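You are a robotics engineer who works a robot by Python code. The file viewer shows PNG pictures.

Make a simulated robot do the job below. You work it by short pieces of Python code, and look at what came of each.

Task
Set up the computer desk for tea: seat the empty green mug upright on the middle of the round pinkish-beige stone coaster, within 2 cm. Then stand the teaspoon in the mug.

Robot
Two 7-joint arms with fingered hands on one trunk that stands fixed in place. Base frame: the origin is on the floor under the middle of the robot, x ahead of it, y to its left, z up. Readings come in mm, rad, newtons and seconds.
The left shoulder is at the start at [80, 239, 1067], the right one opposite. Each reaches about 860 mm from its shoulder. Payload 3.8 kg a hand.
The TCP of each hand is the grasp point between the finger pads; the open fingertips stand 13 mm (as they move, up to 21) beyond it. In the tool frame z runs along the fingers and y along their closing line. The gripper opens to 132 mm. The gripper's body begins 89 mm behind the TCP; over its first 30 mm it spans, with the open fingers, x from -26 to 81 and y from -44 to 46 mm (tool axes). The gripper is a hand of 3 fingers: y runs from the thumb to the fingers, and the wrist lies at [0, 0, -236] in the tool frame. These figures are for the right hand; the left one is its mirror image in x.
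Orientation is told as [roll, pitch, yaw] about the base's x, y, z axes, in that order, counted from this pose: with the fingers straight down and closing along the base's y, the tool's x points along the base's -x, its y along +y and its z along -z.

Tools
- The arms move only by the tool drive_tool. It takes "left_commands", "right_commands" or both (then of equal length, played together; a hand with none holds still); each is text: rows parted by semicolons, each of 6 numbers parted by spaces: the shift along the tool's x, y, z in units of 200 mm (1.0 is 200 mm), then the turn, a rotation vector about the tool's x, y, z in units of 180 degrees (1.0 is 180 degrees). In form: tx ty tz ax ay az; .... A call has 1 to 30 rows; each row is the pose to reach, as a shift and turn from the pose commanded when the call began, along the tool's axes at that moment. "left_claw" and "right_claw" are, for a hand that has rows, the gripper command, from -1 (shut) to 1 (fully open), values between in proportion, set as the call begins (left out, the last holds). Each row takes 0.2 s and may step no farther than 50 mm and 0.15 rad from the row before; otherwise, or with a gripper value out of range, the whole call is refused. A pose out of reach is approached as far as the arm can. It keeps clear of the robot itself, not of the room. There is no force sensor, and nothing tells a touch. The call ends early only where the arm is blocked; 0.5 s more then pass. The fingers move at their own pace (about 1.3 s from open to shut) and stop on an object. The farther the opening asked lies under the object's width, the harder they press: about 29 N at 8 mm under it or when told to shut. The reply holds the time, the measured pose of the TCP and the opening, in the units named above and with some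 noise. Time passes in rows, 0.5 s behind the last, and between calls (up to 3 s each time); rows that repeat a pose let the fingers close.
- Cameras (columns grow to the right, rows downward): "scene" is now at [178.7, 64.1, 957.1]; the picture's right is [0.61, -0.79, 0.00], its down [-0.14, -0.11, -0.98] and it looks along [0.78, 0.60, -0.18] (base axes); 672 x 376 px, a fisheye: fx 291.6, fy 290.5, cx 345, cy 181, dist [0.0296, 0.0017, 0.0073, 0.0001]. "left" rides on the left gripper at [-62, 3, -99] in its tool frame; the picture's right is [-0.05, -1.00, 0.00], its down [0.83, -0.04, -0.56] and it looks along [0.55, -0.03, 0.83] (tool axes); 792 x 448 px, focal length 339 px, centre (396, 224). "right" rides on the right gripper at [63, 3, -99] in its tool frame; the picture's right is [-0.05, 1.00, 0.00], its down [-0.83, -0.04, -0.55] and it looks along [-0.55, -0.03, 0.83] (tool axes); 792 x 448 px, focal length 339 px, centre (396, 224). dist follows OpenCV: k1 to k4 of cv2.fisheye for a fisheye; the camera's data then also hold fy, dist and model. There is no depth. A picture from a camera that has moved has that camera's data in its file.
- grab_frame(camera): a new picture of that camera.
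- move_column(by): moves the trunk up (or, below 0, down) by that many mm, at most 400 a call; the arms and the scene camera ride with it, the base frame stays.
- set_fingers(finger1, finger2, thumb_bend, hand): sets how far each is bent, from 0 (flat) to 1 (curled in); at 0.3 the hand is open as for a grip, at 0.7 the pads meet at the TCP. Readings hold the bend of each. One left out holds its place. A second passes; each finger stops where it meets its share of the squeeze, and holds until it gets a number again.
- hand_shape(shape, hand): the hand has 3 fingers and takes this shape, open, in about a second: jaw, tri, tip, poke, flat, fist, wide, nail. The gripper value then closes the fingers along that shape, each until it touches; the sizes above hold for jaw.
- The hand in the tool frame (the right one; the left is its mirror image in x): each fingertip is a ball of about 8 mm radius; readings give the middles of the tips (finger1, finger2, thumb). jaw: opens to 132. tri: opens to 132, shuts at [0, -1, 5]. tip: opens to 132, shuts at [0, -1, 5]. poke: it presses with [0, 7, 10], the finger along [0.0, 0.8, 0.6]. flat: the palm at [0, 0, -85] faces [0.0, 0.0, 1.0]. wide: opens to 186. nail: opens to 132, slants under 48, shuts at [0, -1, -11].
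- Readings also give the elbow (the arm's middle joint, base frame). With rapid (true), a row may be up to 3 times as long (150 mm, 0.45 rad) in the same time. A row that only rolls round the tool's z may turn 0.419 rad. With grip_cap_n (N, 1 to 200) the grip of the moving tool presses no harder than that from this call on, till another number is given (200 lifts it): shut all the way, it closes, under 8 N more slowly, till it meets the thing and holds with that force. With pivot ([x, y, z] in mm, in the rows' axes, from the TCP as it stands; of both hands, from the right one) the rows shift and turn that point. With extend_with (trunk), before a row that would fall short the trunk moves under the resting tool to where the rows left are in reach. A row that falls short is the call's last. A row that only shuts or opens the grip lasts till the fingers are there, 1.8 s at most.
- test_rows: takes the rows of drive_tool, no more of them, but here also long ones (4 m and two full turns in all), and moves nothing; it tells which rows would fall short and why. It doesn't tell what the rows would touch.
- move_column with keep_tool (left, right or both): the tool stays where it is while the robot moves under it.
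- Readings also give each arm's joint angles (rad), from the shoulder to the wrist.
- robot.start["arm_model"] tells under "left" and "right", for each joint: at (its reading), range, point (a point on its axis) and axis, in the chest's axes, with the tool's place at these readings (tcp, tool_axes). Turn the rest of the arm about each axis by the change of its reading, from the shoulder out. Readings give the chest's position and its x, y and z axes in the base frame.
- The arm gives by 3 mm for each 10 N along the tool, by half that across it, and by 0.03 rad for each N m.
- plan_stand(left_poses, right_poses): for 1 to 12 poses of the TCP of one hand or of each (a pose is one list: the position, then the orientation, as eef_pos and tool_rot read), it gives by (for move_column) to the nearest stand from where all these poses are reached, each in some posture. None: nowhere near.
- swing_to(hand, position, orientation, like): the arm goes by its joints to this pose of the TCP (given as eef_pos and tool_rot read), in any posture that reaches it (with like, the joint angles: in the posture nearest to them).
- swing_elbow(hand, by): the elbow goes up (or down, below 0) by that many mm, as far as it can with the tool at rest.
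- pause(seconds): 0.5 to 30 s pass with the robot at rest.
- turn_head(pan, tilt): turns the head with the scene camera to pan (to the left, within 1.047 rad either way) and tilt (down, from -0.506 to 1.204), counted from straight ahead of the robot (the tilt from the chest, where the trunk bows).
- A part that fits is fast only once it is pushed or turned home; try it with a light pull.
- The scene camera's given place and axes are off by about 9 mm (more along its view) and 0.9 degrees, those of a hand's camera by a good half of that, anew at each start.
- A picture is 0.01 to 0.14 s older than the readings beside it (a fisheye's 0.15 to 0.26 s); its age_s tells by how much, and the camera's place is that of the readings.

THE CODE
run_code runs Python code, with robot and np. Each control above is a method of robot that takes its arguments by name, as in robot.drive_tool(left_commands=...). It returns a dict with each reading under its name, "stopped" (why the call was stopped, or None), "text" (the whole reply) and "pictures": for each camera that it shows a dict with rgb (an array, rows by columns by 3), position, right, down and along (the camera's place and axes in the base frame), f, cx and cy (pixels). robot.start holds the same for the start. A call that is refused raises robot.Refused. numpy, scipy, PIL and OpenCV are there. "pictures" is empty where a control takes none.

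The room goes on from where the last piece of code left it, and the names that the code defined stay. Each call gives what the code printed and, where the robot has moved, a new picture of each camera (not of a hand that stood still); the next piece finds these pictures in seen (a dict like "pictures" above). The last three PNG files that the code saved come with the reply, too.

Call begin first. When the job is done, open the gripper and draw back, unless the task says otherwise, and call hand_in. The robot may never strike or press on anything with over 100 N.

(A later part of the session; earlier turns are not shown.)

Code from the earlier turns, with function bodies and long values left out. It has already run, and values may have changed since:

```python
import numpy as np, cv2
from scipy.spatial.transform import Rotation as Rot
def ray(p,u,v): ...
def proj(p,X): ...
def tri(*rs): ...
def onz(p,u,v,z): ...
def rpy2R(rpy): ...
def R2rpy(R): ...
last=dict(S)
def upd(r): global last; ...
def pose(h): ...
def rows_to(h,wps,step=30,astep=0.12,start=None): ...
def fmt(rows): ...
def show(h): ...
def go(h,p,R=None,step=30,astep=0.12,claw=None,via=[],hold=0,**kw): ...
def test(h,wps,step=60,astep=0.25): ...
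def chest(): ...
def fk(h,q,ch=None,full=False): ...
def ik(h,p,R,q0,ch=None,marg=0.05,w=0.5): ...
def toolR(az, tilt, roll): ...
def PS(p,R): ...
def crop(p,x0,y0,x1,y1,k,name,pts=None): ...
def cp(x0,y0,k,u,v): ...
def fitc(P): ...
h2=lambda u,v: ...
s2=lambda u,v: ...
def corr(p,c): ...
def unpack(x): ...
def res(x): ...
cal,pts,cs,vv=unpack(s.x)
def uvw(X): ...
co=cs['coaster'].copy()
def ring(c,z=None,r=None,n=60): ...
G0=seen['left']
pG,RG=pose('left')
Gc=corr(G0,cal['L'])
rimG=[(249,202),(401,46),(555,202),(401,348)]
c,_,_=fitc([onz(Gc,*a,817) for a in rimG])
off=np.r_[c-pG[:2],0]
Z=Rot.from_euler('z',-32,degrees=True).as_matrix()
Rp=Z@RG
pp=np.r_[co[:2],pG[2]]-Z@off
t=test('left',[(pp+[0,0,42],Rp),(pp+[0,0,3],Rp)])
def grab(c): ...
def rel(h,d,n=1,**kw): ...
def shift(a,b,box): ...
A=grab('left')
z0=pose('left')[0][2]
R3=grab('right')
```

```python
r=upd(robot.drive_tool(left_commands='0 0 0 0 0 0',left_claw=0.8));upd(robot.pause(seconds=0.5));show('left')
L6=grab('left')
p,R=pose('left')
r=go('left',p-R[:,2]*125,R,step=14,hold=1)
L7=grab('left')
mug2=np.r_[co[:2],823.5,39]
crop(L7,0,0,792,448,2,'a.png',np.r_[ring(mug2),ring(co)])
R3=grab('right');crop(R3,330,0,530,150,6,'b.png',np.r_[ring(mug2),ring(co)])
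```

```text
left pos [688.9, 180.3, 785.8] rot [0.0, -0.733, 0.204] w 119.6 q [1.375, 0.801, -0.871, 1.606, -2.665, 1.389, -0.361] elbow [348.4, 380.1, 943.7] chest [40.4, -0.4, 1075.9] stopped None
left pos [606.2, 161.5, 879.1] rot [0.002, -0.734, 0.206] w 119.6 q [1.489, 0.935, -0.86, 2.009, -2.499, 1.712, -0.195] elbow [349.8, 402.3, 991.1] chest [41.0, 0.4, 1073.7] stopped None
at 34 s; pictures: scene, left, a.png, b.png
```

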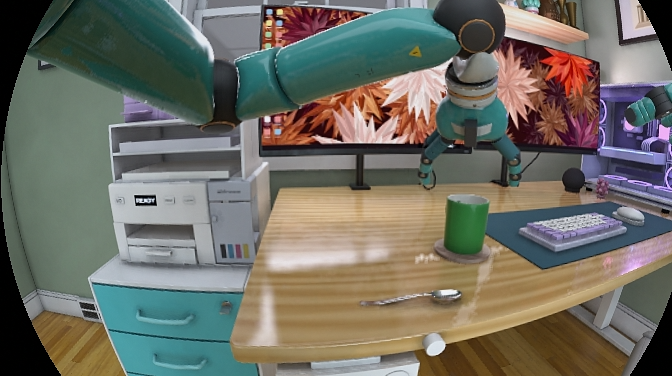

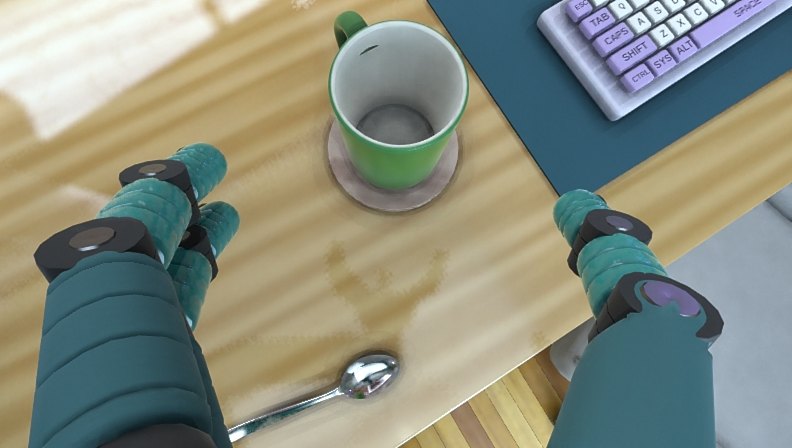

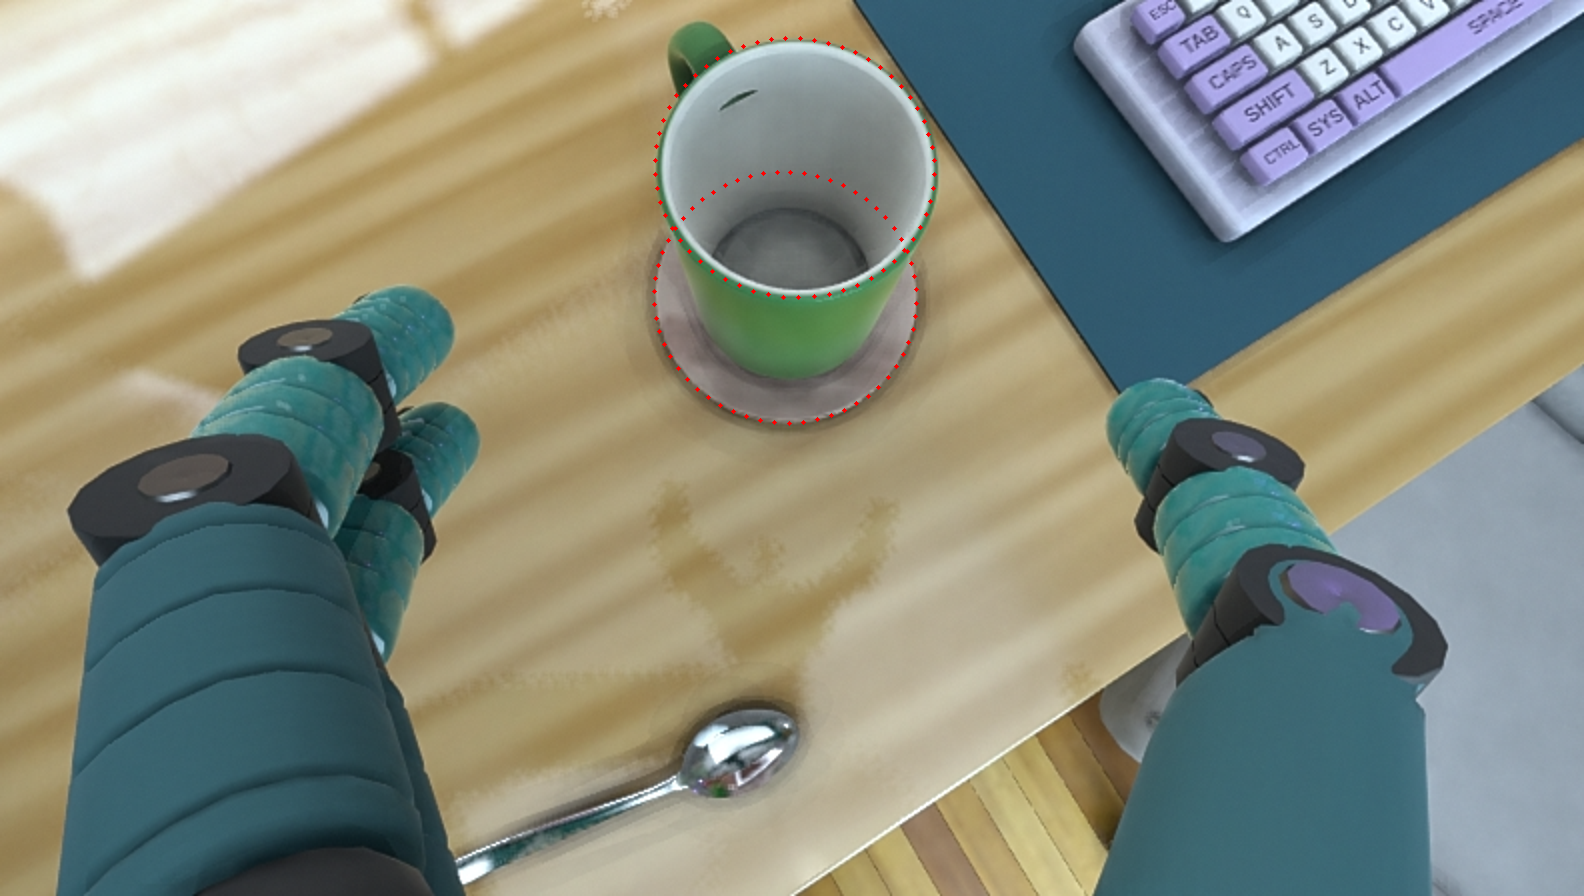

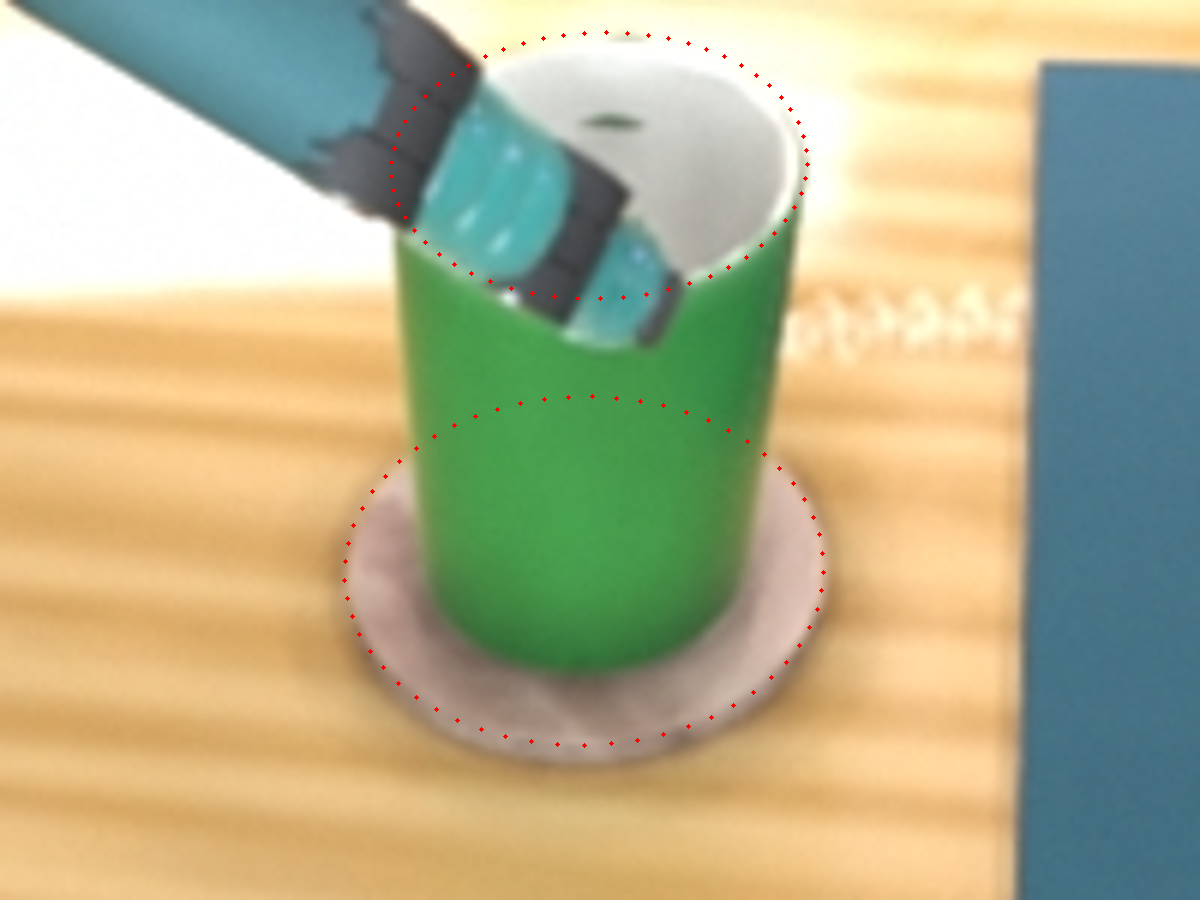

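```python
Hs,Ns,Ts=pts['handle'],pts['neck'],pts['tip']
d=(Ts-Hs)[:2];d/=np.linalg.norm(d);azs=np.degrees(np.arctan2(d[1],d[0]));print(azs)
gp=np.r_[Hs[:2]+d*32,720]
def path_ik(h,wps,q,start):
    pp,Rp=start;worst=0
    for p,R in wps:
        rv=Rot.from_matrix(Rp.T@R).as_rotvec();n=max(2,int(max(np.linalg.norm(np.array(p)-pp)/40,np.linalg.norm(rv)/.2)));w=0
        for i in range(1,n+1):
            q,e=ik(h,pp+(np.array(p)-pp)*i/n,Rp@Rot.from_rotvec(rv*i/n).as_matrix(),q,w=1.0);w=max(w,e)
        print('  ',np.round(p),q,round(e,1),round(w,1),'elbow',fk(h,q,full=True)[2][3].round());pp,Rp=np.array(p,float),R
    return q
for h,roll,azd in [('left',180,0),('left',180,-30),('left',0,0),('left',0,-30),('right',0,40),('right',0,60)]:
    print(h,roll,azd)
    Rk=toolR(azs+180,0,roll);Rd=toolR(azd,78,roll)
    path_ik(h,[(gp+[0,0,170],Rk),(gp,Rk),(gp+[0,0,200],Rk),(np.r_[co[:2],960],Rd),(np.r_[co[:2],845],Rd)],np.array(last[h+'_joint angles']),pose(h))
```

```text
-52.81370219213207
left 180 0
   [460. 220. 890.] [ 1.419  1.132 -0.581  2.021 -1.609  1.948  1.783] 0.0 0.0 elbow [ 316.  458. 1018.]
   [460. 220. 720.] [ 1.151  1.055 -0.769  1.958 -1.952  1.648  1.679] 0.0 0.0 elbow [283. 461. 944.]
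   [460. 220. 920.] [ 1.513  1.168 -0.611  2.004 -1.528  1.957  1.797] 0.0 0.0 elbow [ 320.  459. 1043.]
   [691. 180. 960.] [ 2.622  0.829 -2.516  1.965 -2.812  1.109  0.918] 21.6 21.6 elbow [ 352.  303. 1260.]
   [691. 180. 845.] [ 2.359  0.624 -2.516  1.805 -2.812  1.247  1.059] 36.6 36.6 elbow [ 397.  255. 1177.]
left 180 -30
   [460. 220. 890.] [ 1.419  1.132 -0.581  2.021 -1.609  1.948  1.783] 0.0 0.0 elbow [ 316.  458. 1018.]
   [460. 220. 720.] [ 1.151  1.055 -0.769  1.958 -1.952  1.648  1.679] 0.0 0.0 elbow [283. 461. 944.]
   [460. 220. 920.] [ 1.513  1.168 -0.611  2.004 -1.528  1.957  1.797] 0.0 0.0 elbow [ 320.  459. 1043.]
   [691. 180. 960.] [ 1.227  1.27  -0.752  1.867 -2.666  0.388 -0.634] 0.0 2.6 elbow [ 269.  496. 1007.]
   [691. 180. 845.] [ 0.965  1.027 -0.618  1.717 -2.812  0.27  -0.8  ] 0.0 0.0 elbow [249. 470. 912.]
left 0 0
   [460. 220. 890.] [ 1.567  1.253 -0.81   2.028 -1.522  1.78  -1.36 ] 0.0 0.0 elbow [ 310.  471. 1063.]
   [460. 220. 720.] [ 1.324  1.16  -1.022  1.965 -1.854  1.48  -1.404] 0.0 0.0 elbow [298. 469. 992.]
   [460. 220. 920.] [ 1.604  1.244 -0.756  2.008 -1.475  1.852 -1.352] 0.0 0.0 elbow [ 314.  467. 1071.]
   [691. 180. 960.] [ 2.622  0.829 -2.516  1.965 -2.812  1.109 -2.223] 21.6 21.6 elbow [ 352.  303. 1260.]
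   [691. 180. 845.] [ 2.358  0.623 -2.516  1.805 -2.812  1.247 -2.083] 36.5 36.5 elbow [ 397.  255. 1177.]
left 0 -30
   [460. 220. 890.] [ 1.567  1.253 -0.81   2.028 -1.522  1.78  -1.36 ] 0.0 0.0 elbow [ 310.  471. 1063.]
   [460. 220. 720.] [ 1.324  1.16  -1.022  1.965 -1.854  1.48  -1.404] 0.0 0.0 elbow [298. 469. 992.]
   [460. 220. 920.] [ 1.604  1.244 -0.756  2.008 -1.475  1.852 -1.352] 0.0 0.0 elbow [ 314.  467. 1071.]
   [691. 180. 960.] [ 2.326  1.356 -2.041  1.851 -2.812  0.306 -2.952] 52.6 52.6 elbow [ 298.  455. 1192.]
   [691. 180. 845.] [ 2.1    1.227 -1.974  1.735 -2.812  0.321 -2.952] 82.4 82.4 elbow [ 334.  436. 1144.]
right 0 40
   [460. 220. 890.] [ 2.226  0.008 -1.273  0.866  1.636 -1.617  0.684] 0.0 0.0 elbow [ 361.  -62. 1111.]
   [460. 220. 720.] [ 1.958 -0.12  -1.432  0.734  1.488 -1.38   0.624] 0.0 0.0 elbow [ 346.  -50. 1015.]
   [460. 220. 920.] [ 2.262  0.007 -1.211  0.839  1.625 -1.678  0.672] 0.0 0.0 elbow [ 358.  -59. 1123.]
   [691. 180. 960.] [ 1.493  0.28  -0.709  1.416  0.242 -0.715  2.183] 0.0 0.0 elbow [ 369. -213.  917.]
   [691. 180. 845.] [ 1.324  0.198 -0.729  1.252  0.053 -0.474  2.208] 0.0 0.0 elbow [ 332. -205.  865.]
right 0 60
   [460. 220. 890.] [ 2.226  0.008 -1.273  0.866  1.636 -1.617  0.684] 0.0 0.0 elbow [ 361.  -62. 1111.]
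   [460. 220. 720.] [ 1.958 -0.12  -1.432  0.734  1.488 -1.38   0.624] 0.0 0.0 elbow [ 346.  -50. 1015.]
   [460. 220. 920.] [ 2.262  0.007 -1.211  0.839  1.625 -1.678  0.672] 0.0 0.0 elbow [ 358.  -59. 1123.]
   [691. 180. 960.] [ 1.58   0.414 -0.771  1.242  1.21  -0.464  1.371] 0.0 0.0 elbow [ 386. -245.  952.]
   [691. 180. 845.] [ 1.421  0.297 -0.748  1.059  1.488 -0.348  0.871] 0.0 0.0 elbow [ 357. -225.  897.]
at 34 s; pictures: none, as the robot has not moved
```

```python
Rk=toolR(azs+180,0,180)
t=test('left',[(gp+[0,0,150],Rk),(gp+[0,0,0],Rk)])
if 'every row' in t['text']:
    r=go('left',gp+[0,0,130],Rk,via=[([540,190,885],toolR(40,25,180))])
    r=upd(robot.hand_shape(shape='nail',hand='left'));print(last['left_fingertips'],last['left_width'])
    r=upd(robot.drive_tool(left_commands='0 0 0 0 0 0',left_claw=-0.6));upd(robot.pause(seconds=0.5));print(last['left_fingertips'],last['left_width'],last['left_bend'])
```

```text
every row is in reach
left fingertips at the last pose, as now bent (base frame): [[401.0, 189.0, 714.0], [415.0, 170.0, 714.0], [516.0, 262.0, 716.0]]
left pos [460.8, 220.0, 850.0] rot [-0.002, 0.003, 2.22] w 119.6 q [1.649, 1.311, -1.072, 2.04, -1.546, 1.574, 1.768] elbow [305.2, 475.8, 1081.9] chest [41.0, -0.4, 1075.3] stopped None
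[[-12.4, 73.9, 4.9], [12.2, 73.8, 6.2], [0.6, -75.3, 3.8]] 131.6
[[-12.2, 20.8, -11.4], [11.8, 21.2, -11.1], [-0.5, -23.4, -12.0]] 27.8 [0.67, 0.67, 0.51]
at 42 s; pictures: scene, left
```

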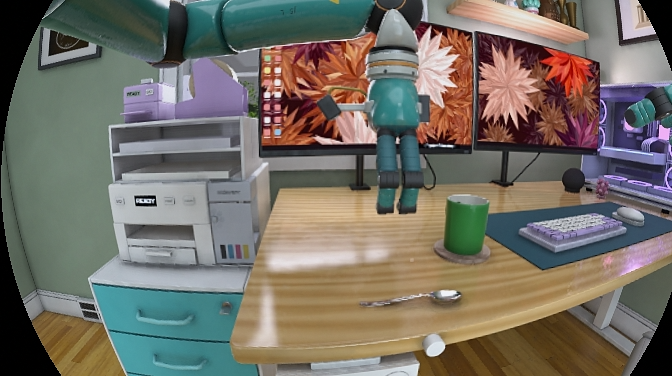

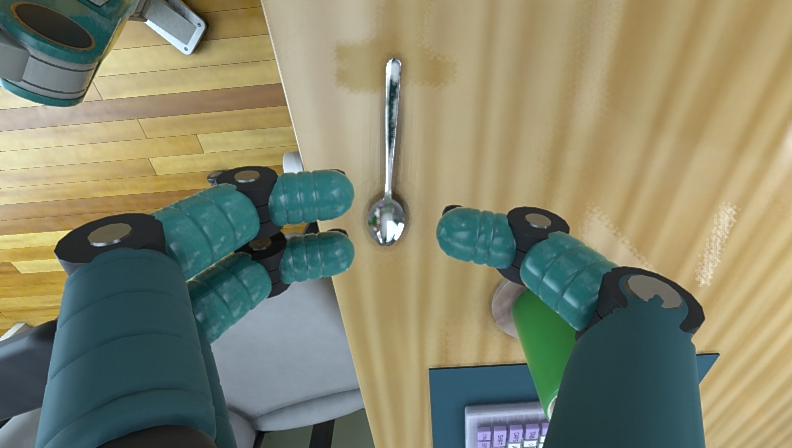

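```python
La=grab('left')
r=go('left',gp+[0,0,30],Rk,step=15,hold=1,claw=-0.68)
Lb=grab('left');print(last['left_fingertips'])
crop(La,330,40,460,260,4,'a.png',[Hs,Ns,Ts])
crop(Lb,250,60,550,420,3,'b.png',[Hs,Ns,Ts])
crop(grab('scene'),340,240,480,330,8,'c.png',[Hs,Ns,Ts])
```

```text
left pos [460.7, 220.9, 749.1] rot [0.003, -0.002, 2.225] w 20.6 q [1.504, 1.239, -1.187, 1.998, -1.738, 1.41, 1.772] elbow [307.1, 469.9, 1037.0] chest [41.3, 0.1, 1074.2] stopped None
[[-11.7, 18.8, -11.3], [11.8, 17.2, -11.0], [0.3, -20.1, -11.4]]
at 44 s; pictures: scene, left, a.png, b.png, c.png
```

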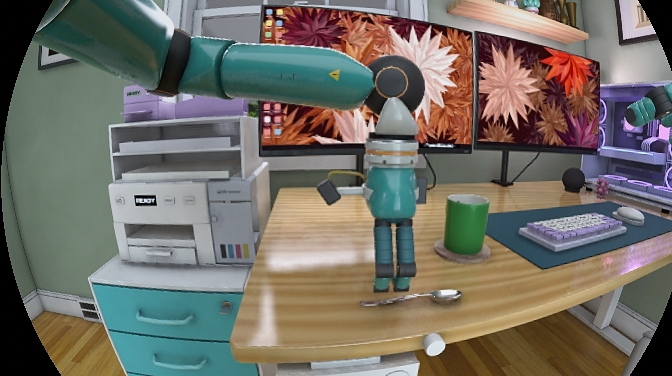

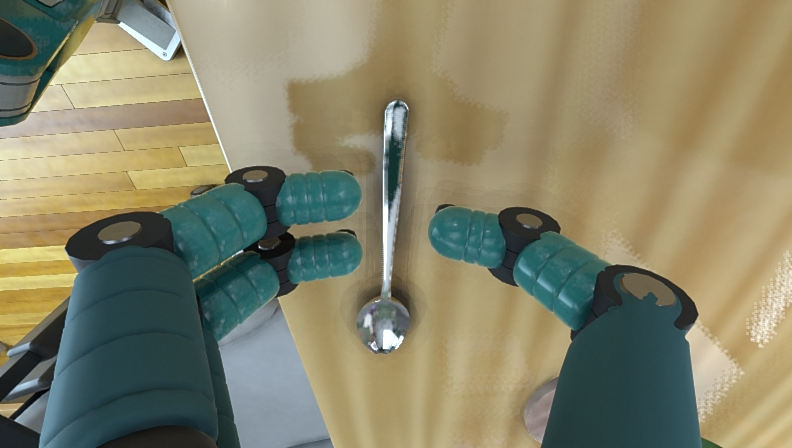

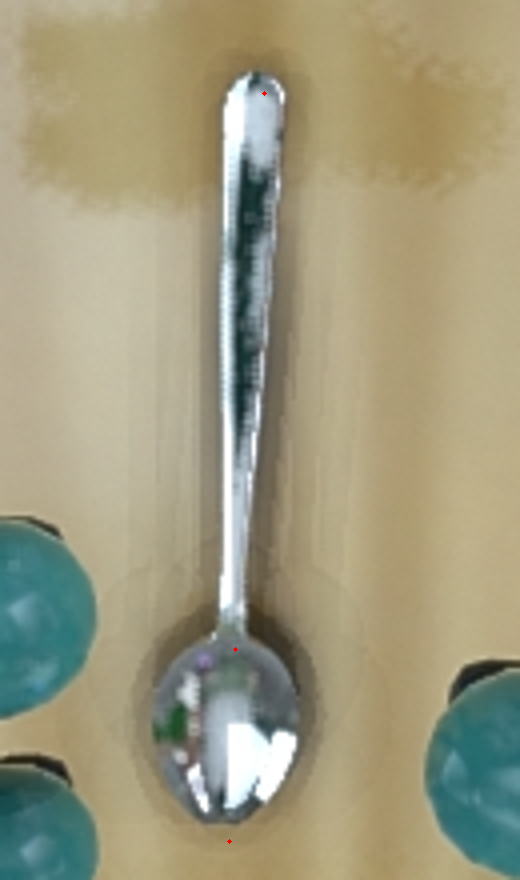

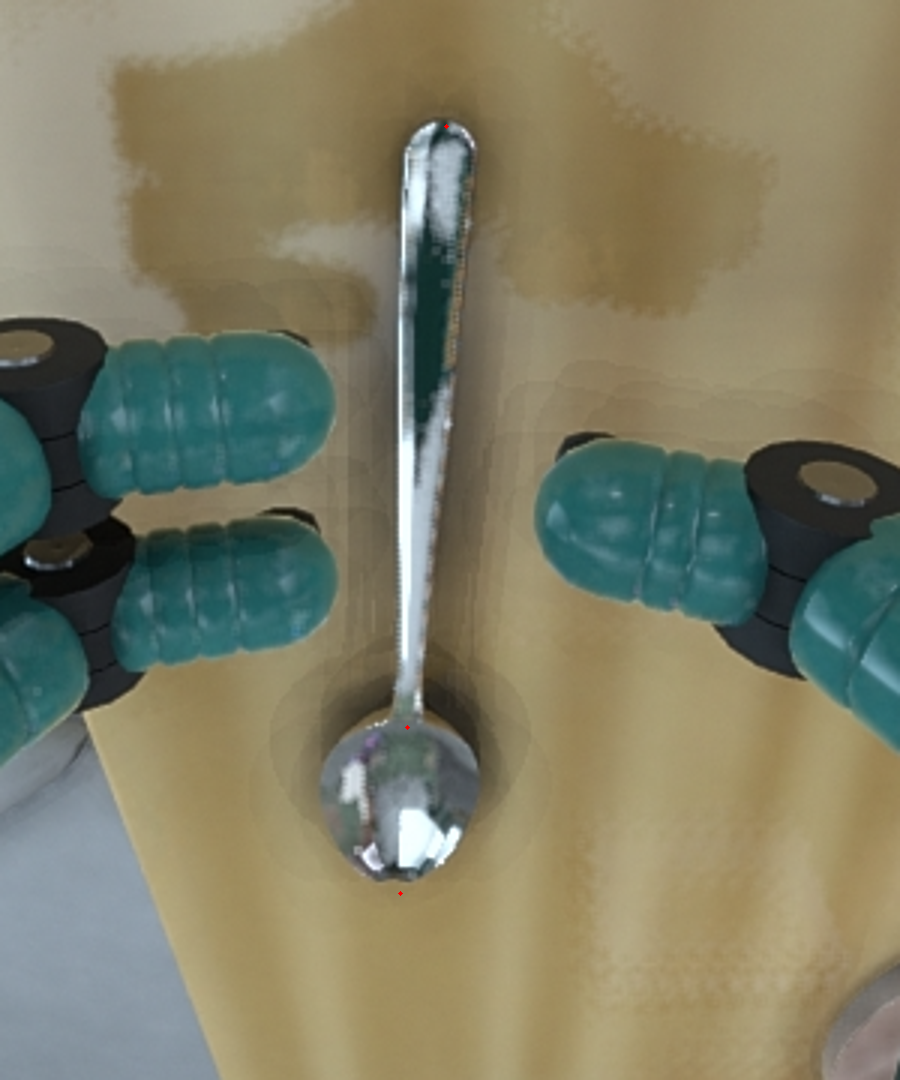

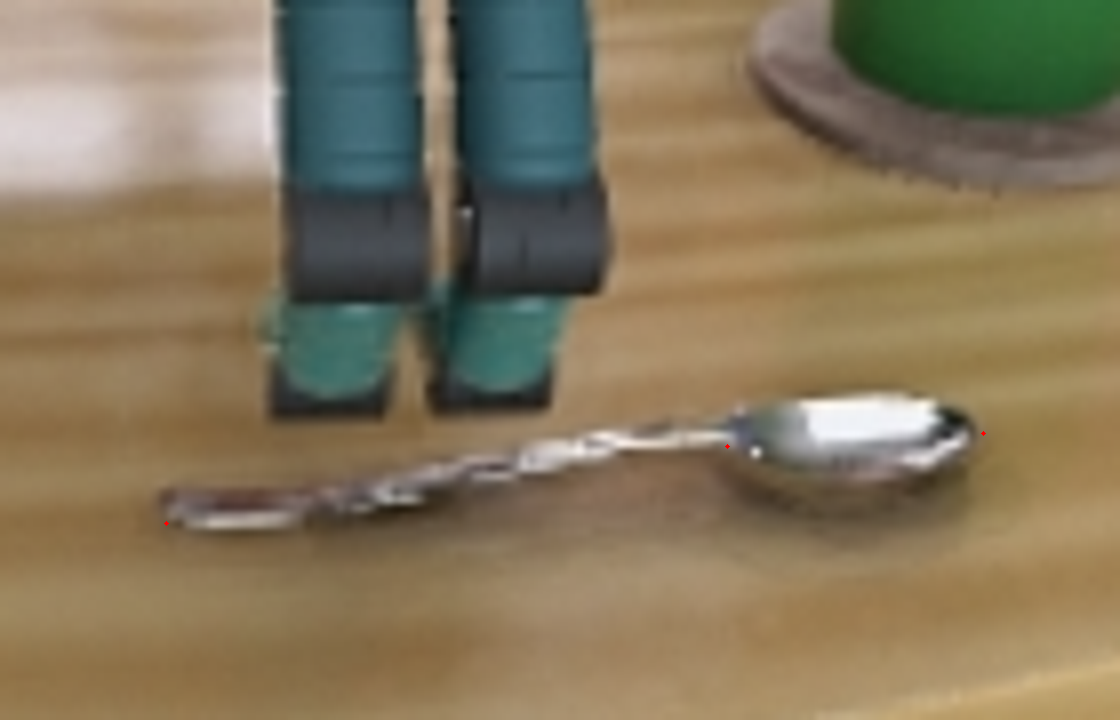

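```python
p,R=pose('left')
for uv,z in [((250+440/3,60+150/3),722),((250+433/3,60+280/3),724),((250+424/3,60+430/3),728),((250+409/3,60+690/3),733)]:
    X=onz(Lb,*uv,z);print(X,R.T@(X-p))
X=onz(Lb,250+433/3,60+280/3,724);ey=(R.T@(X-p))[1]
tgt=p+R[:,1]*(ey+1.0);tgt[2]=724
r=go('left',tgt,Rk,step=5,hold=1)
z0=pose('left')[0][2]
for i in range(5):
    rel('left',[0,0,-1.6]);zc=z0-1.6*(i+1)
    print(round(zc,1),last['left_eef_pos'],last['left_tool_rot'],last['left_fingertips'],last['left_width'])
    if last['left_eef_pos'][2]-zc>2.2:break
crop(grab('scene'),340,240,480,330,8,'c.png')
```

```text
[441.968 242.791 722.   ] [-28.716   1.461  27.162]
[451.826 229.91  724.   ] [-12.5     1.484  25.13 ]
[464.106 213.62  728.   ] [ 7.892  1.664 21.089]
[491.191 177.947 733.   ] [52.671  1.895 16.   ]
left pos [458.1, 218.1, 723.8] rot [0.001, -0.001, 2.216] w 20.6 q [1.466, 1.208, -1.21, 1.977, -1.792, 1.377, 1.77] elbow [306.6, 467.0, 1024.6] chest [41.1, 0.0, 1074.2] stopped None
722.2 [459.2, 216.4, 722.2] [0.001, -0.001, 2.216] [[-11.7, 18.8, -11.3], [11.8, 17.2, -11.0], [0.3, -20.1, -11.4]] 20.6
720.6 [460.3, 218.8, 719.9] [0.001, -0.001, 2.216] [[-11.7, 18.8, -11.3], [11.8, 17.2, -11.0], [0.3, -20.1, -11.4]] 20.6
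719.0 [459.8, 218.6, 720.4] [0.001, -0.001, 2.216] [[-11.7, 18.8, -11.3], [11.8, 17.2, -11.0], [0.3, -20.1, -11.4]] 20.6
717.4 [458.0, 218.3, 719.5] [0.001, -0.001, 2.216] [[-11.7, 18.8, -11.3], [11.8, 17.2, -11.0], [0.3, -20.1, -11.4]] 20.6
715.8 [459.1, 218.6, 716.9] [0.001, -0.001, 2.216] [[-11.7, 18.8, -11.3], [11.8, 17.2, -11.0], [0.3, -20.1, -11.4]] 20.8
at 48 s; pictures: scene, left, c.png
```

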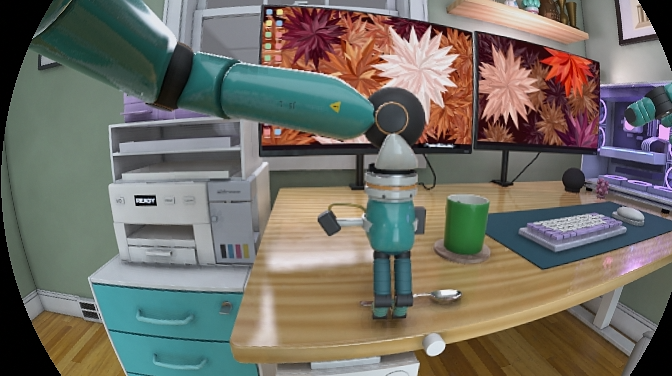

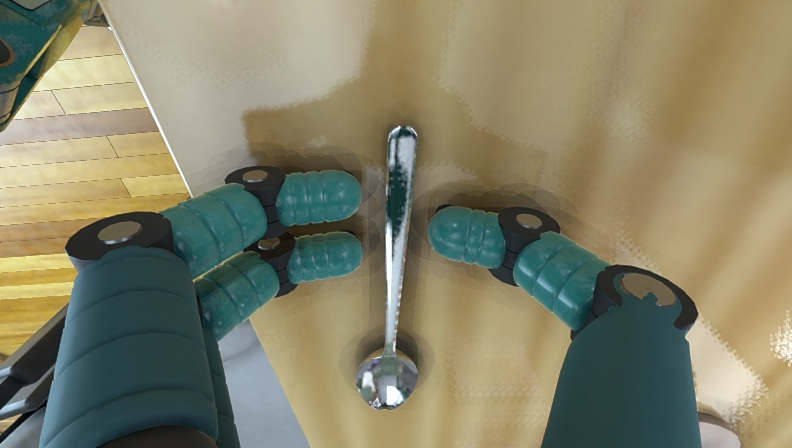

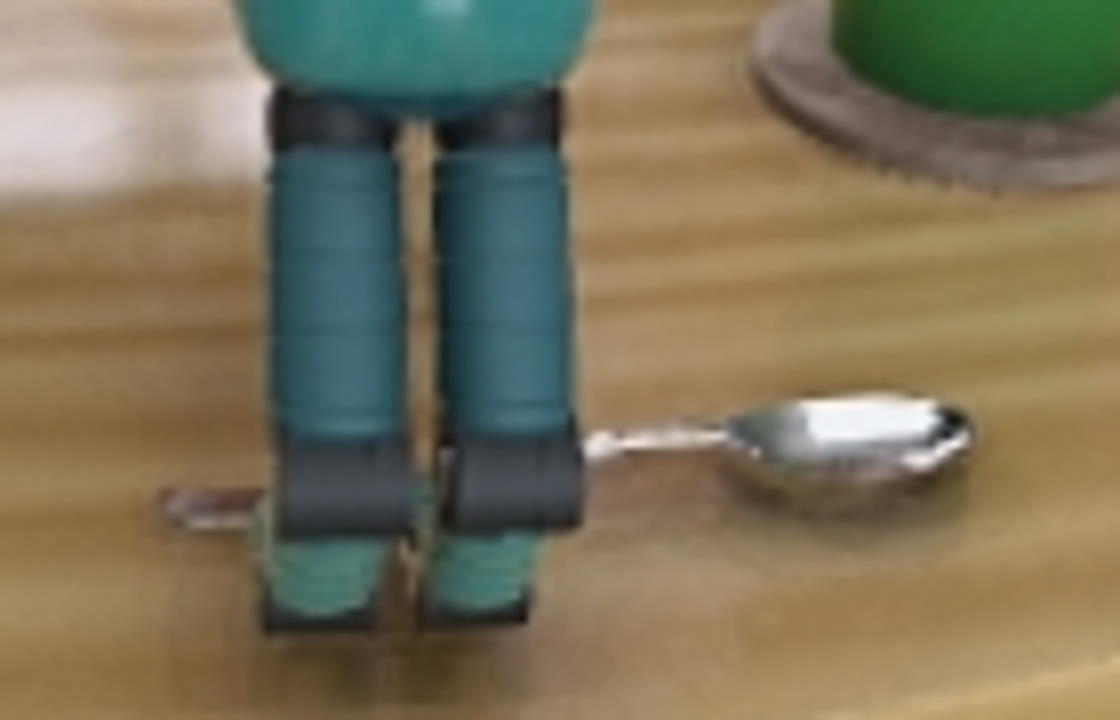

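```python
A=grab('left')
for i in range(2):
    rel('left',[0,0,-1.5]);zc-=1.5;B=grab('left')
    print(round(zc,1),last['left_eef_pos'],last['left_tool_rot'],last['left_fingertips'],last['left_width'],shift(A,B,(375,110,430,165)),shift(A,B,(350,340,425,420)))
    if last['left_eef_pos'][2]-zc>2.2:break
```

```text
714.3 [458.8, 218.2, 716.6] [-0.001, 0.001, 2.216] [[-11.7, 18.8, -11.3], [11.8, 17.2, -11.0], [0.3, -20.1, -11.4]] 21.0 [1.249 0.151] [0.944 0.322]
at 48 s; pictures: scene
```

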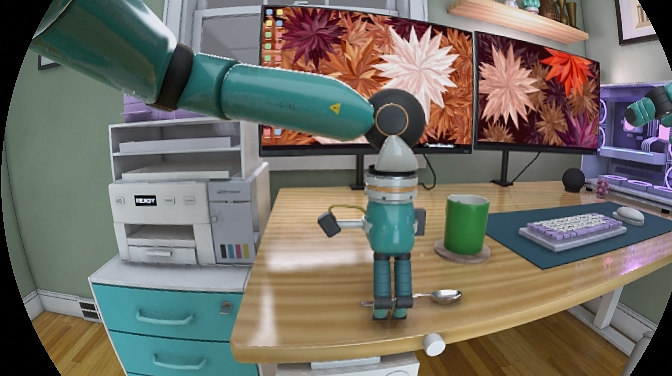

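```python
r=upd(robot.drive_tool(left_commands='0 0 0 0 0 0',left_claw=-1,grip_cap_n=5));print(last['left_fingertips'],last['left_width'])
upd(robot.pause(seconds=0.6));print(last['left_fingertips'],last['left_width'])
A=grab('left');crop(A,250,80,550,440,3,'a.png')
rel('left',[0,0,32],n=5);show('left');print(last['left_fingertips'])
B=grab('left');crop(B,250,80,550,440,3,'b.png')
crop(grab('scene'),340,230,480,330,8,'c.png')
```

```text
[[-12.0, 11.9, -10.4], [12.4, 12.4, -10.0], [0.3, -14.4, -12.1]] 10.9
[[-12.9, 7.9, -10.6], [12.0, 8.4, -11.0], [-0.7, -13.5, -11.6]] 3.6
left pos [458.1, 219.3, 746.5] rot [0.001, -0.001, 2.216] w 2.3 q [1.492, 1.232, -1.178, 2.004, -1.749, 1.415, 1.772] elbow [305.4, 470.1, 1035.4] chest [41.1, 0.0, 1074.2] stopped None
[[-12.9, 7.9, -10.6], [12.0, 8.4, -11.0], [-0.2, -11.1, -13.1]]
at 51 s; pictures: scene, left, a.png, b.png, c.png
```

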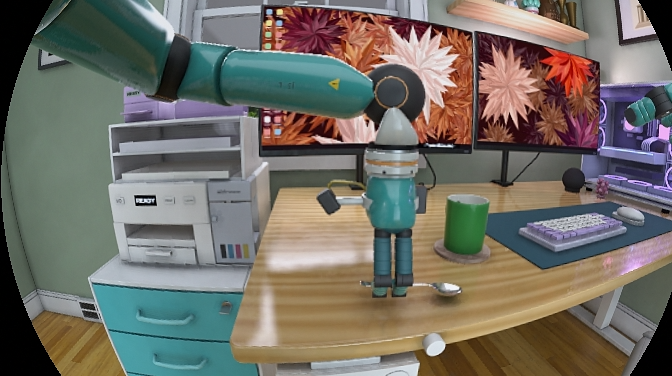

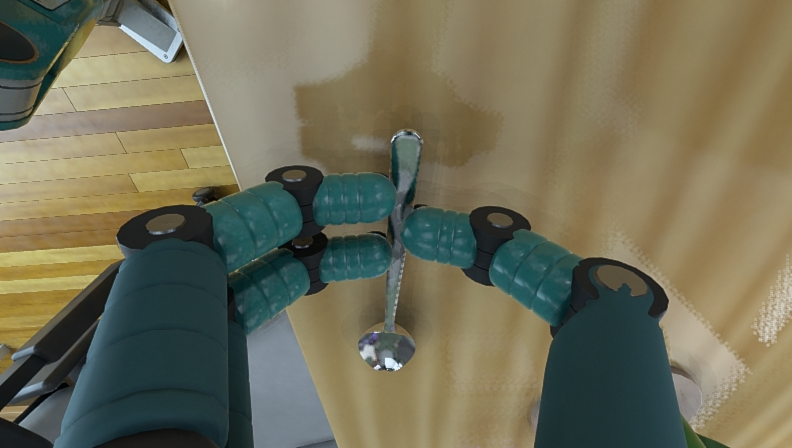

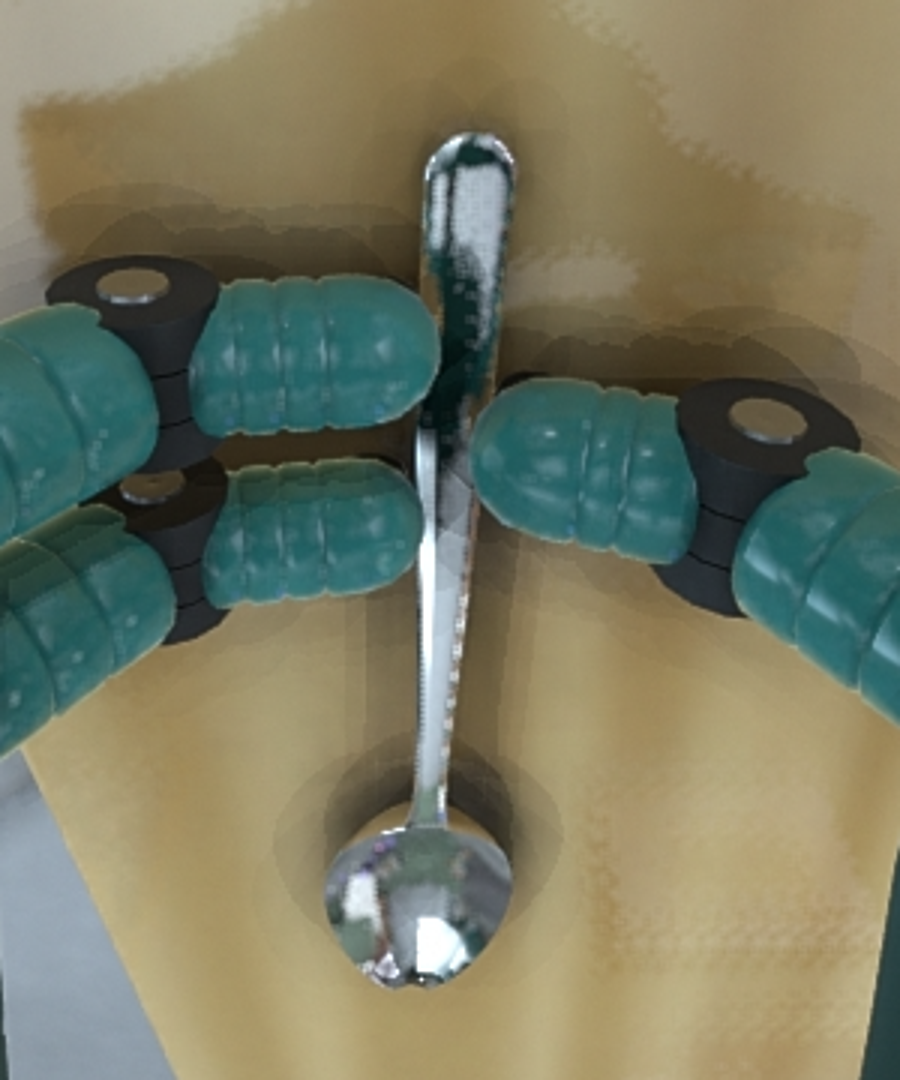

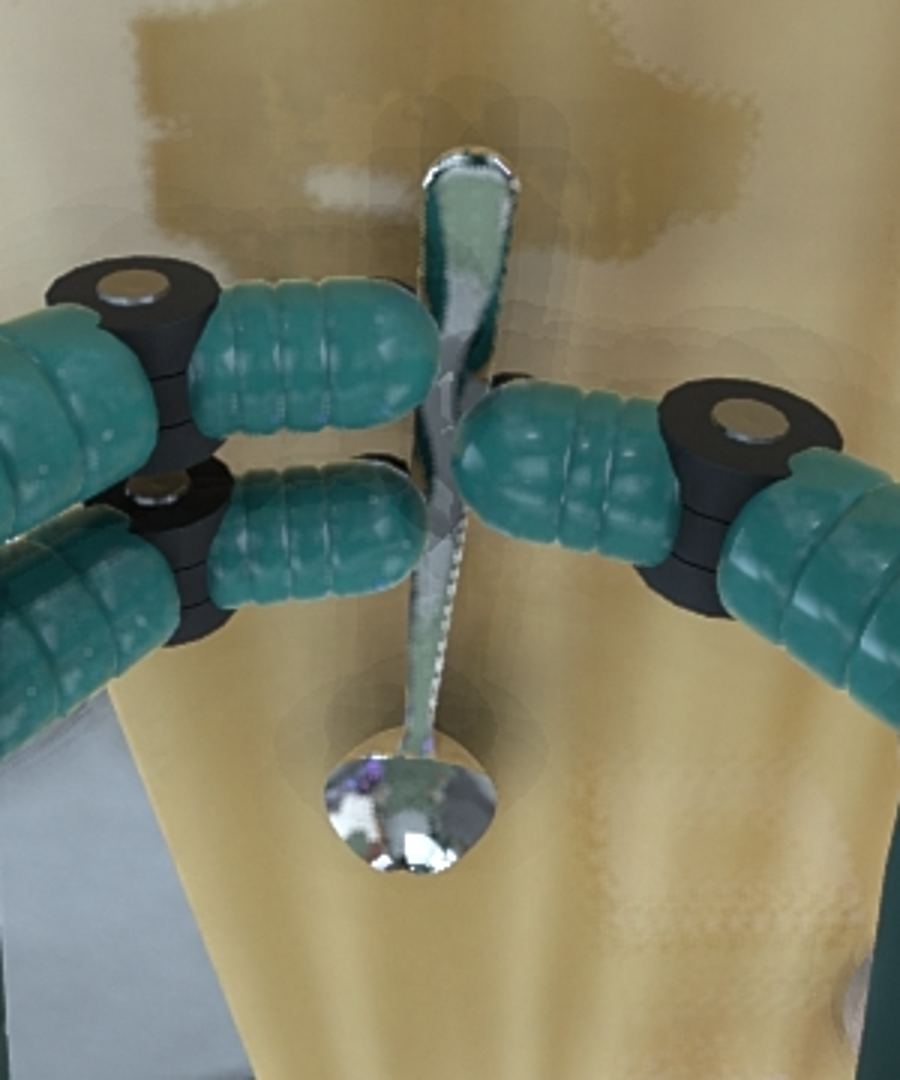

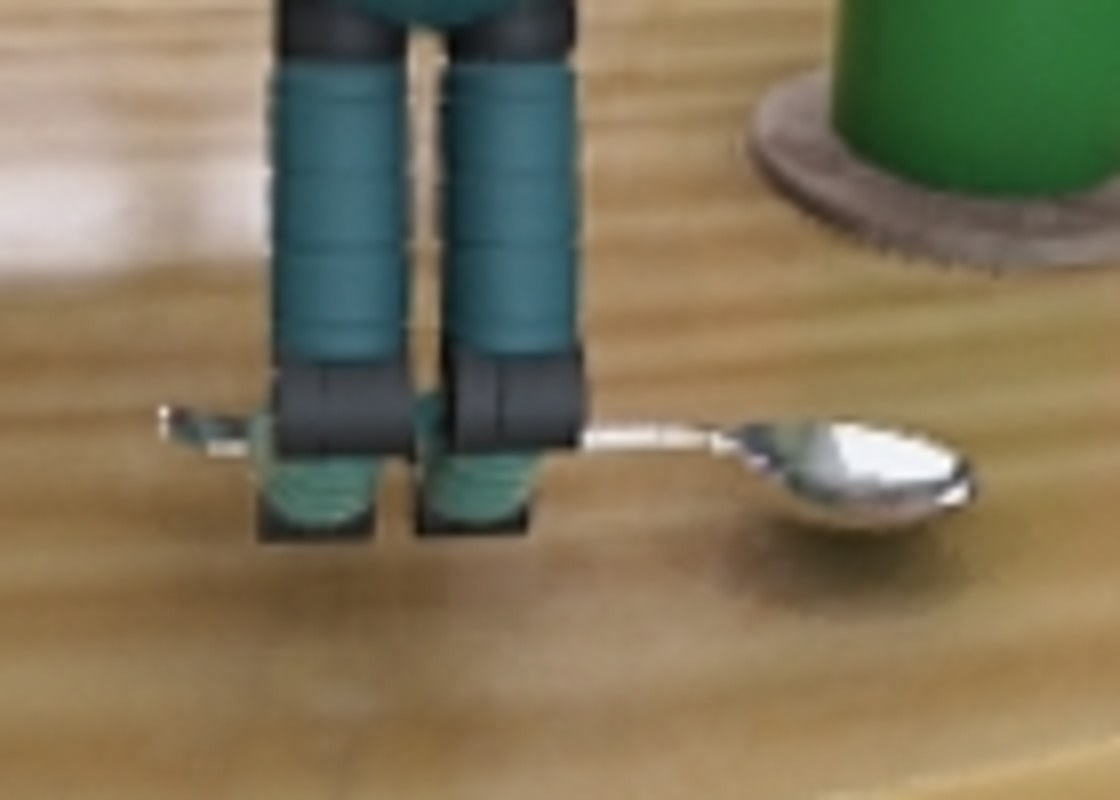

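```python
upd(robot.drive_tool(left_commands='0 0 0 0 0 0',left_claw=-1,grip_cap_n=9));upd(robot.pause(seconds=1.5));print(last['left_fingertips'],last['left_width'])
C=grab('left');print(shift(B,C,(350,315,425,380)),shift(B,C,(385,120,430,170)))
rel('left',[0,0,40],n=5);upd(robot.pause(seconds=1));show('left')
D=grab('left');Sd=grab('scene');crop(D,250,80,550,440,3,'b.png')
crop(Sd,340,200,480,300,8,'c.png')
```

```text
[[-11.7, 6.8, -10.9], [11.8, 6.8, -10.8], [-0.4, -10.4, -12.1]] 0.2
[-0.616  1.166] [-1.139  0.383]
left pos [458.2, 219.1, 787.6] rot [0.001, -0.001, 2.216] w 0.2 q [1.548, 1.265, -1.129, 2.033, -1.67, 1.482, 1.775] elbow [307.8, 474.9, 1053.0] chest [41.2, 0.0, 1074.2] stopped None
at 55 s; pictures: scene, left, b.png, c.png
```

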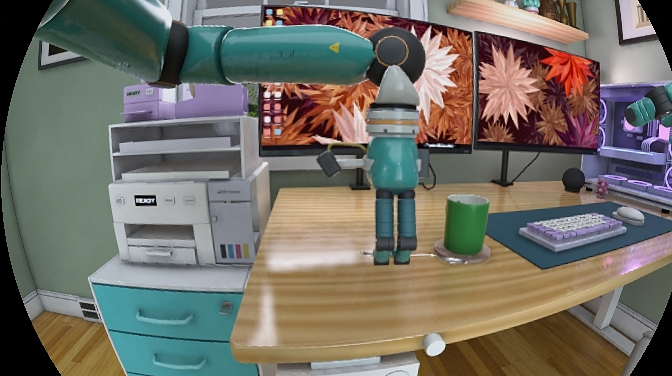

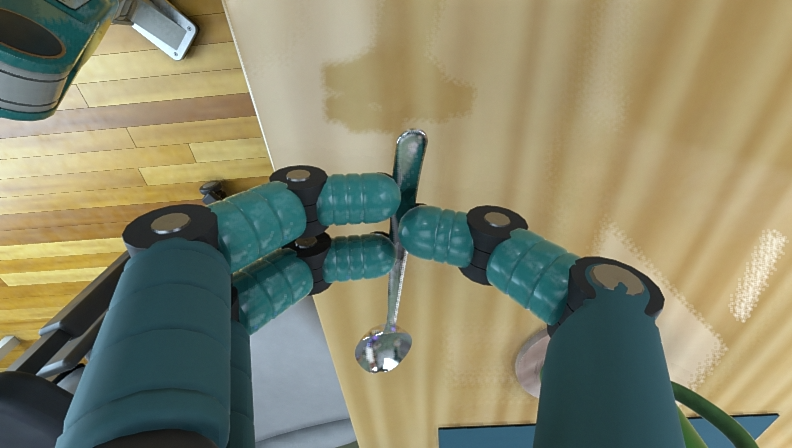

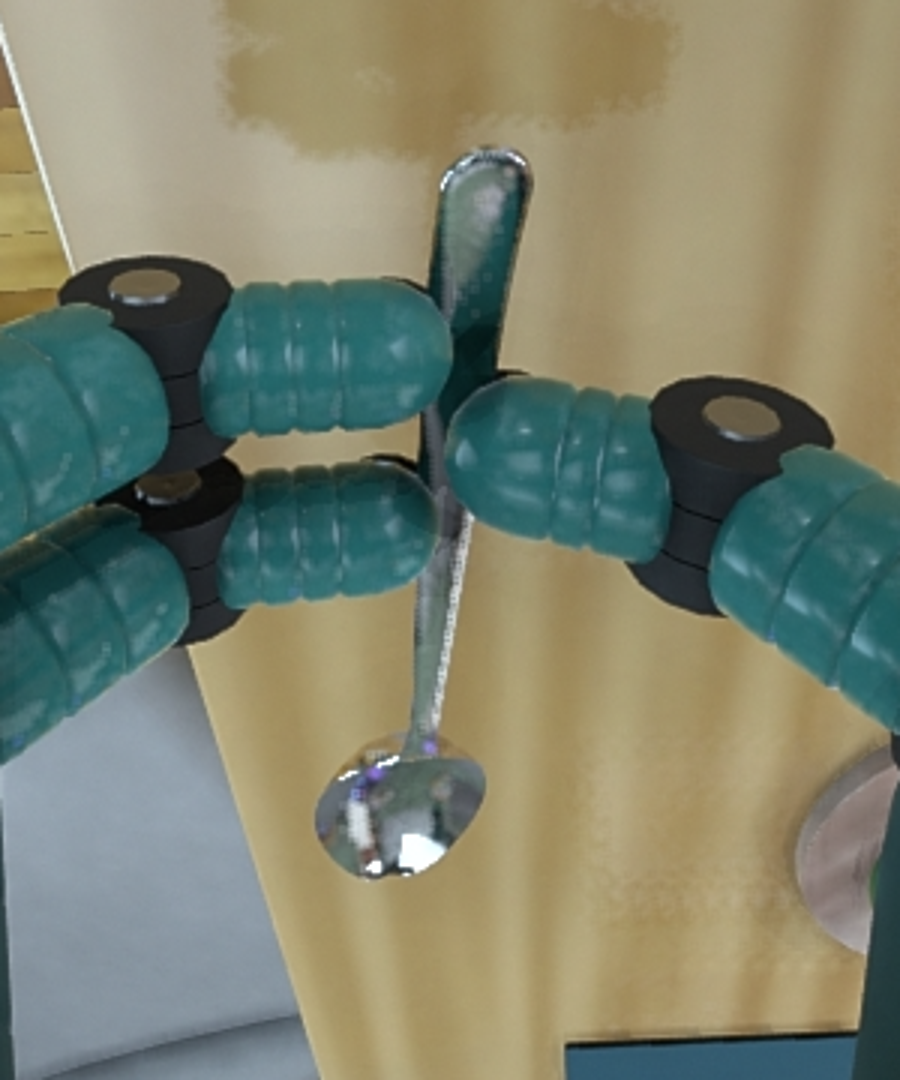

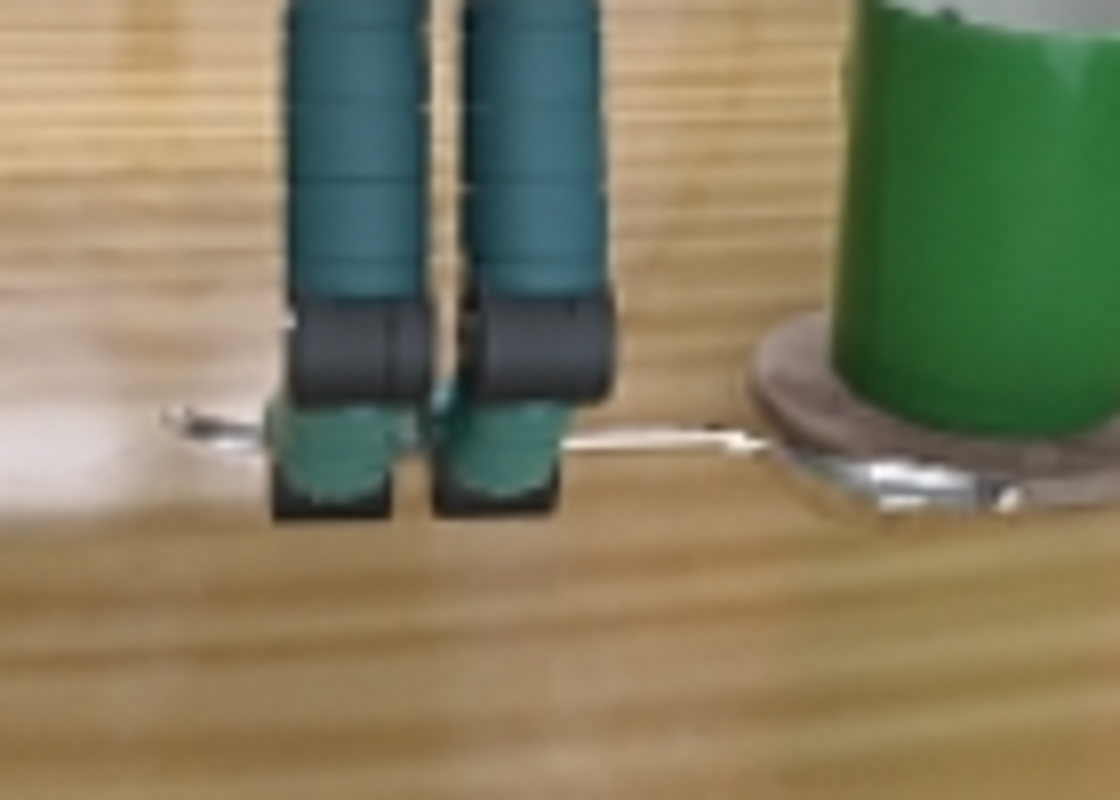

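```python
upd(robot.pause(seconds=1.5));E=grab('left');print(shift(D,E,(350,320,420,380)),shift(D,E,(390,122,434,170)),last['left_width'])
p,R=pose('left')
for n,a,b in [('tip',(250+388/3,80+878/3),(340+1030/8,200+492/8)),('neck',(250+423/3,80+750/3),(340+750/8,200+442/8)),('end',(250+490/3,80+150/3),(340+165/8,200+418/8))]:
    X,e=tri(ray(D,*a),ray(Sd,*b));print(n,X,e,R.T@(X-p))
crop(E,250,80,550,440,3,'b.png')
q=np.array(last['left_joint angles'])
for azd,tilt in [(-25,75),(-20,72),(-30,80)]:
    print(azd,tilt)
    path_ik('left',[([500,270,880],toolR(60,15,180)),([540,270,920],toolR(0,45,180)),([600,230,965],toolR(azd,tilt,180)),(np.r_[co[:2],965],toolR(azd,tilt,180)),(np.r_[co[:2],845],toolR(azd,tilt,180))],q,pose('left'))
```

```text
[-0.006 -0.01 ] [ 0.005 -0.002] 0.2
tip [519.826 133.201 781.964] [1.3, 1.3] [105.696   2.413   5.532]
neck [494.631 173.75  791.766] [1.0, 1.0] [58.138 -1.831 -4.226]
end [441.203 248.015 797.706] [0.5, 0.5] [-33.334  -3.798 -10.076]
-25 75
   [500 270 880] [ 1.773  1.32  -1.152  2.007 -1.698  1.714  0.565] 0.0 0.0 elbow [ 309.  470. 1105.]
   [540 270 920] [ 1.68   1.65  -1.192  2.373 -2.255  1.153 -0.199] 0.0 0.0 elbow [ 223.  525. 1132.]
   [600 230 965] [ 0.884  1.54  -0.495  2.216 -2.812  0.511 -0.347] 0.0 0.0 elbow [ 189.  544. 1049.]
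   [691. 180. 965.] [ 1.261  1.255 -0.746  1.915 -2.673  0.568 -0.593] 0.0 0.0 elbow [ 277.  491. 1010.]
   [691. 180. 845.] [ 0.934  0.956 -0.531  1.773 -2.812  0.462 -0.853] 0.0 0.0 elbow [246. 457. 894.]
-20 72
   [500 270 880] [ 1.773  1.32  -1.152  2.007 -1.698  1.714  0.565] 0.0 0.0 elbow [ 309.  470. 1105.]
   [540 270 920] [ 1.68   1.65  -1.192  2.373 -2.255  1.153 -0.199] 0.0 0.0 elbow [ 223.  525. 1132.]
   [600 230 965] [ 1.074  1.577 -0.677  2.264 -2.812  0.666 -0.248] 0.0 0.0 elbow [ 203.  539. 1069.]
   [691. 180. 965.] [ 1.36   1.263 -0.84   1.949 -2.705  0.715 -0.478] 0.0 0.0 elbow [ 288.  486. 1026.]
   [691. 180. 845.] [ 0.898  0.826 -0.401  1.813 -2.812  0.667 -0.971] 0.0 0.0 elbow [244. 432. 863.]
-30 80
   [500 270 880] [ 1.773  1.32  -1.152  2.007 -1.698  1.714  0.565] 0.0 0.0 elbow [ 309.  470. 1105.]
   [540 270 920] [ 1.68   1.65  -1.192  2.373 -2.255  1.153 -0.199] 0.0 0.0 elbow [ 223.  525. 1132.]
   [600 230 965] [ 0.716  1.454 -0.333  2.154 -2.812  0.34  -0.477] 0.0 0.0 elbow [ 175.  545. 1015.]
   [691. 180. 965.] [ 1.168  1.237 -0.677  1.867 -2.681  0.383 -0.667] 0.0 0.0 elbow [266. 495. 993.]
   [691. 180. 845.] [ 0.924  0.985 -0.565  1.705 -2.812  0.241 -0.855] 0.0 0.0 elbow [242. 464. 899.]
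at 57 s; pictures: scene, b.png
```

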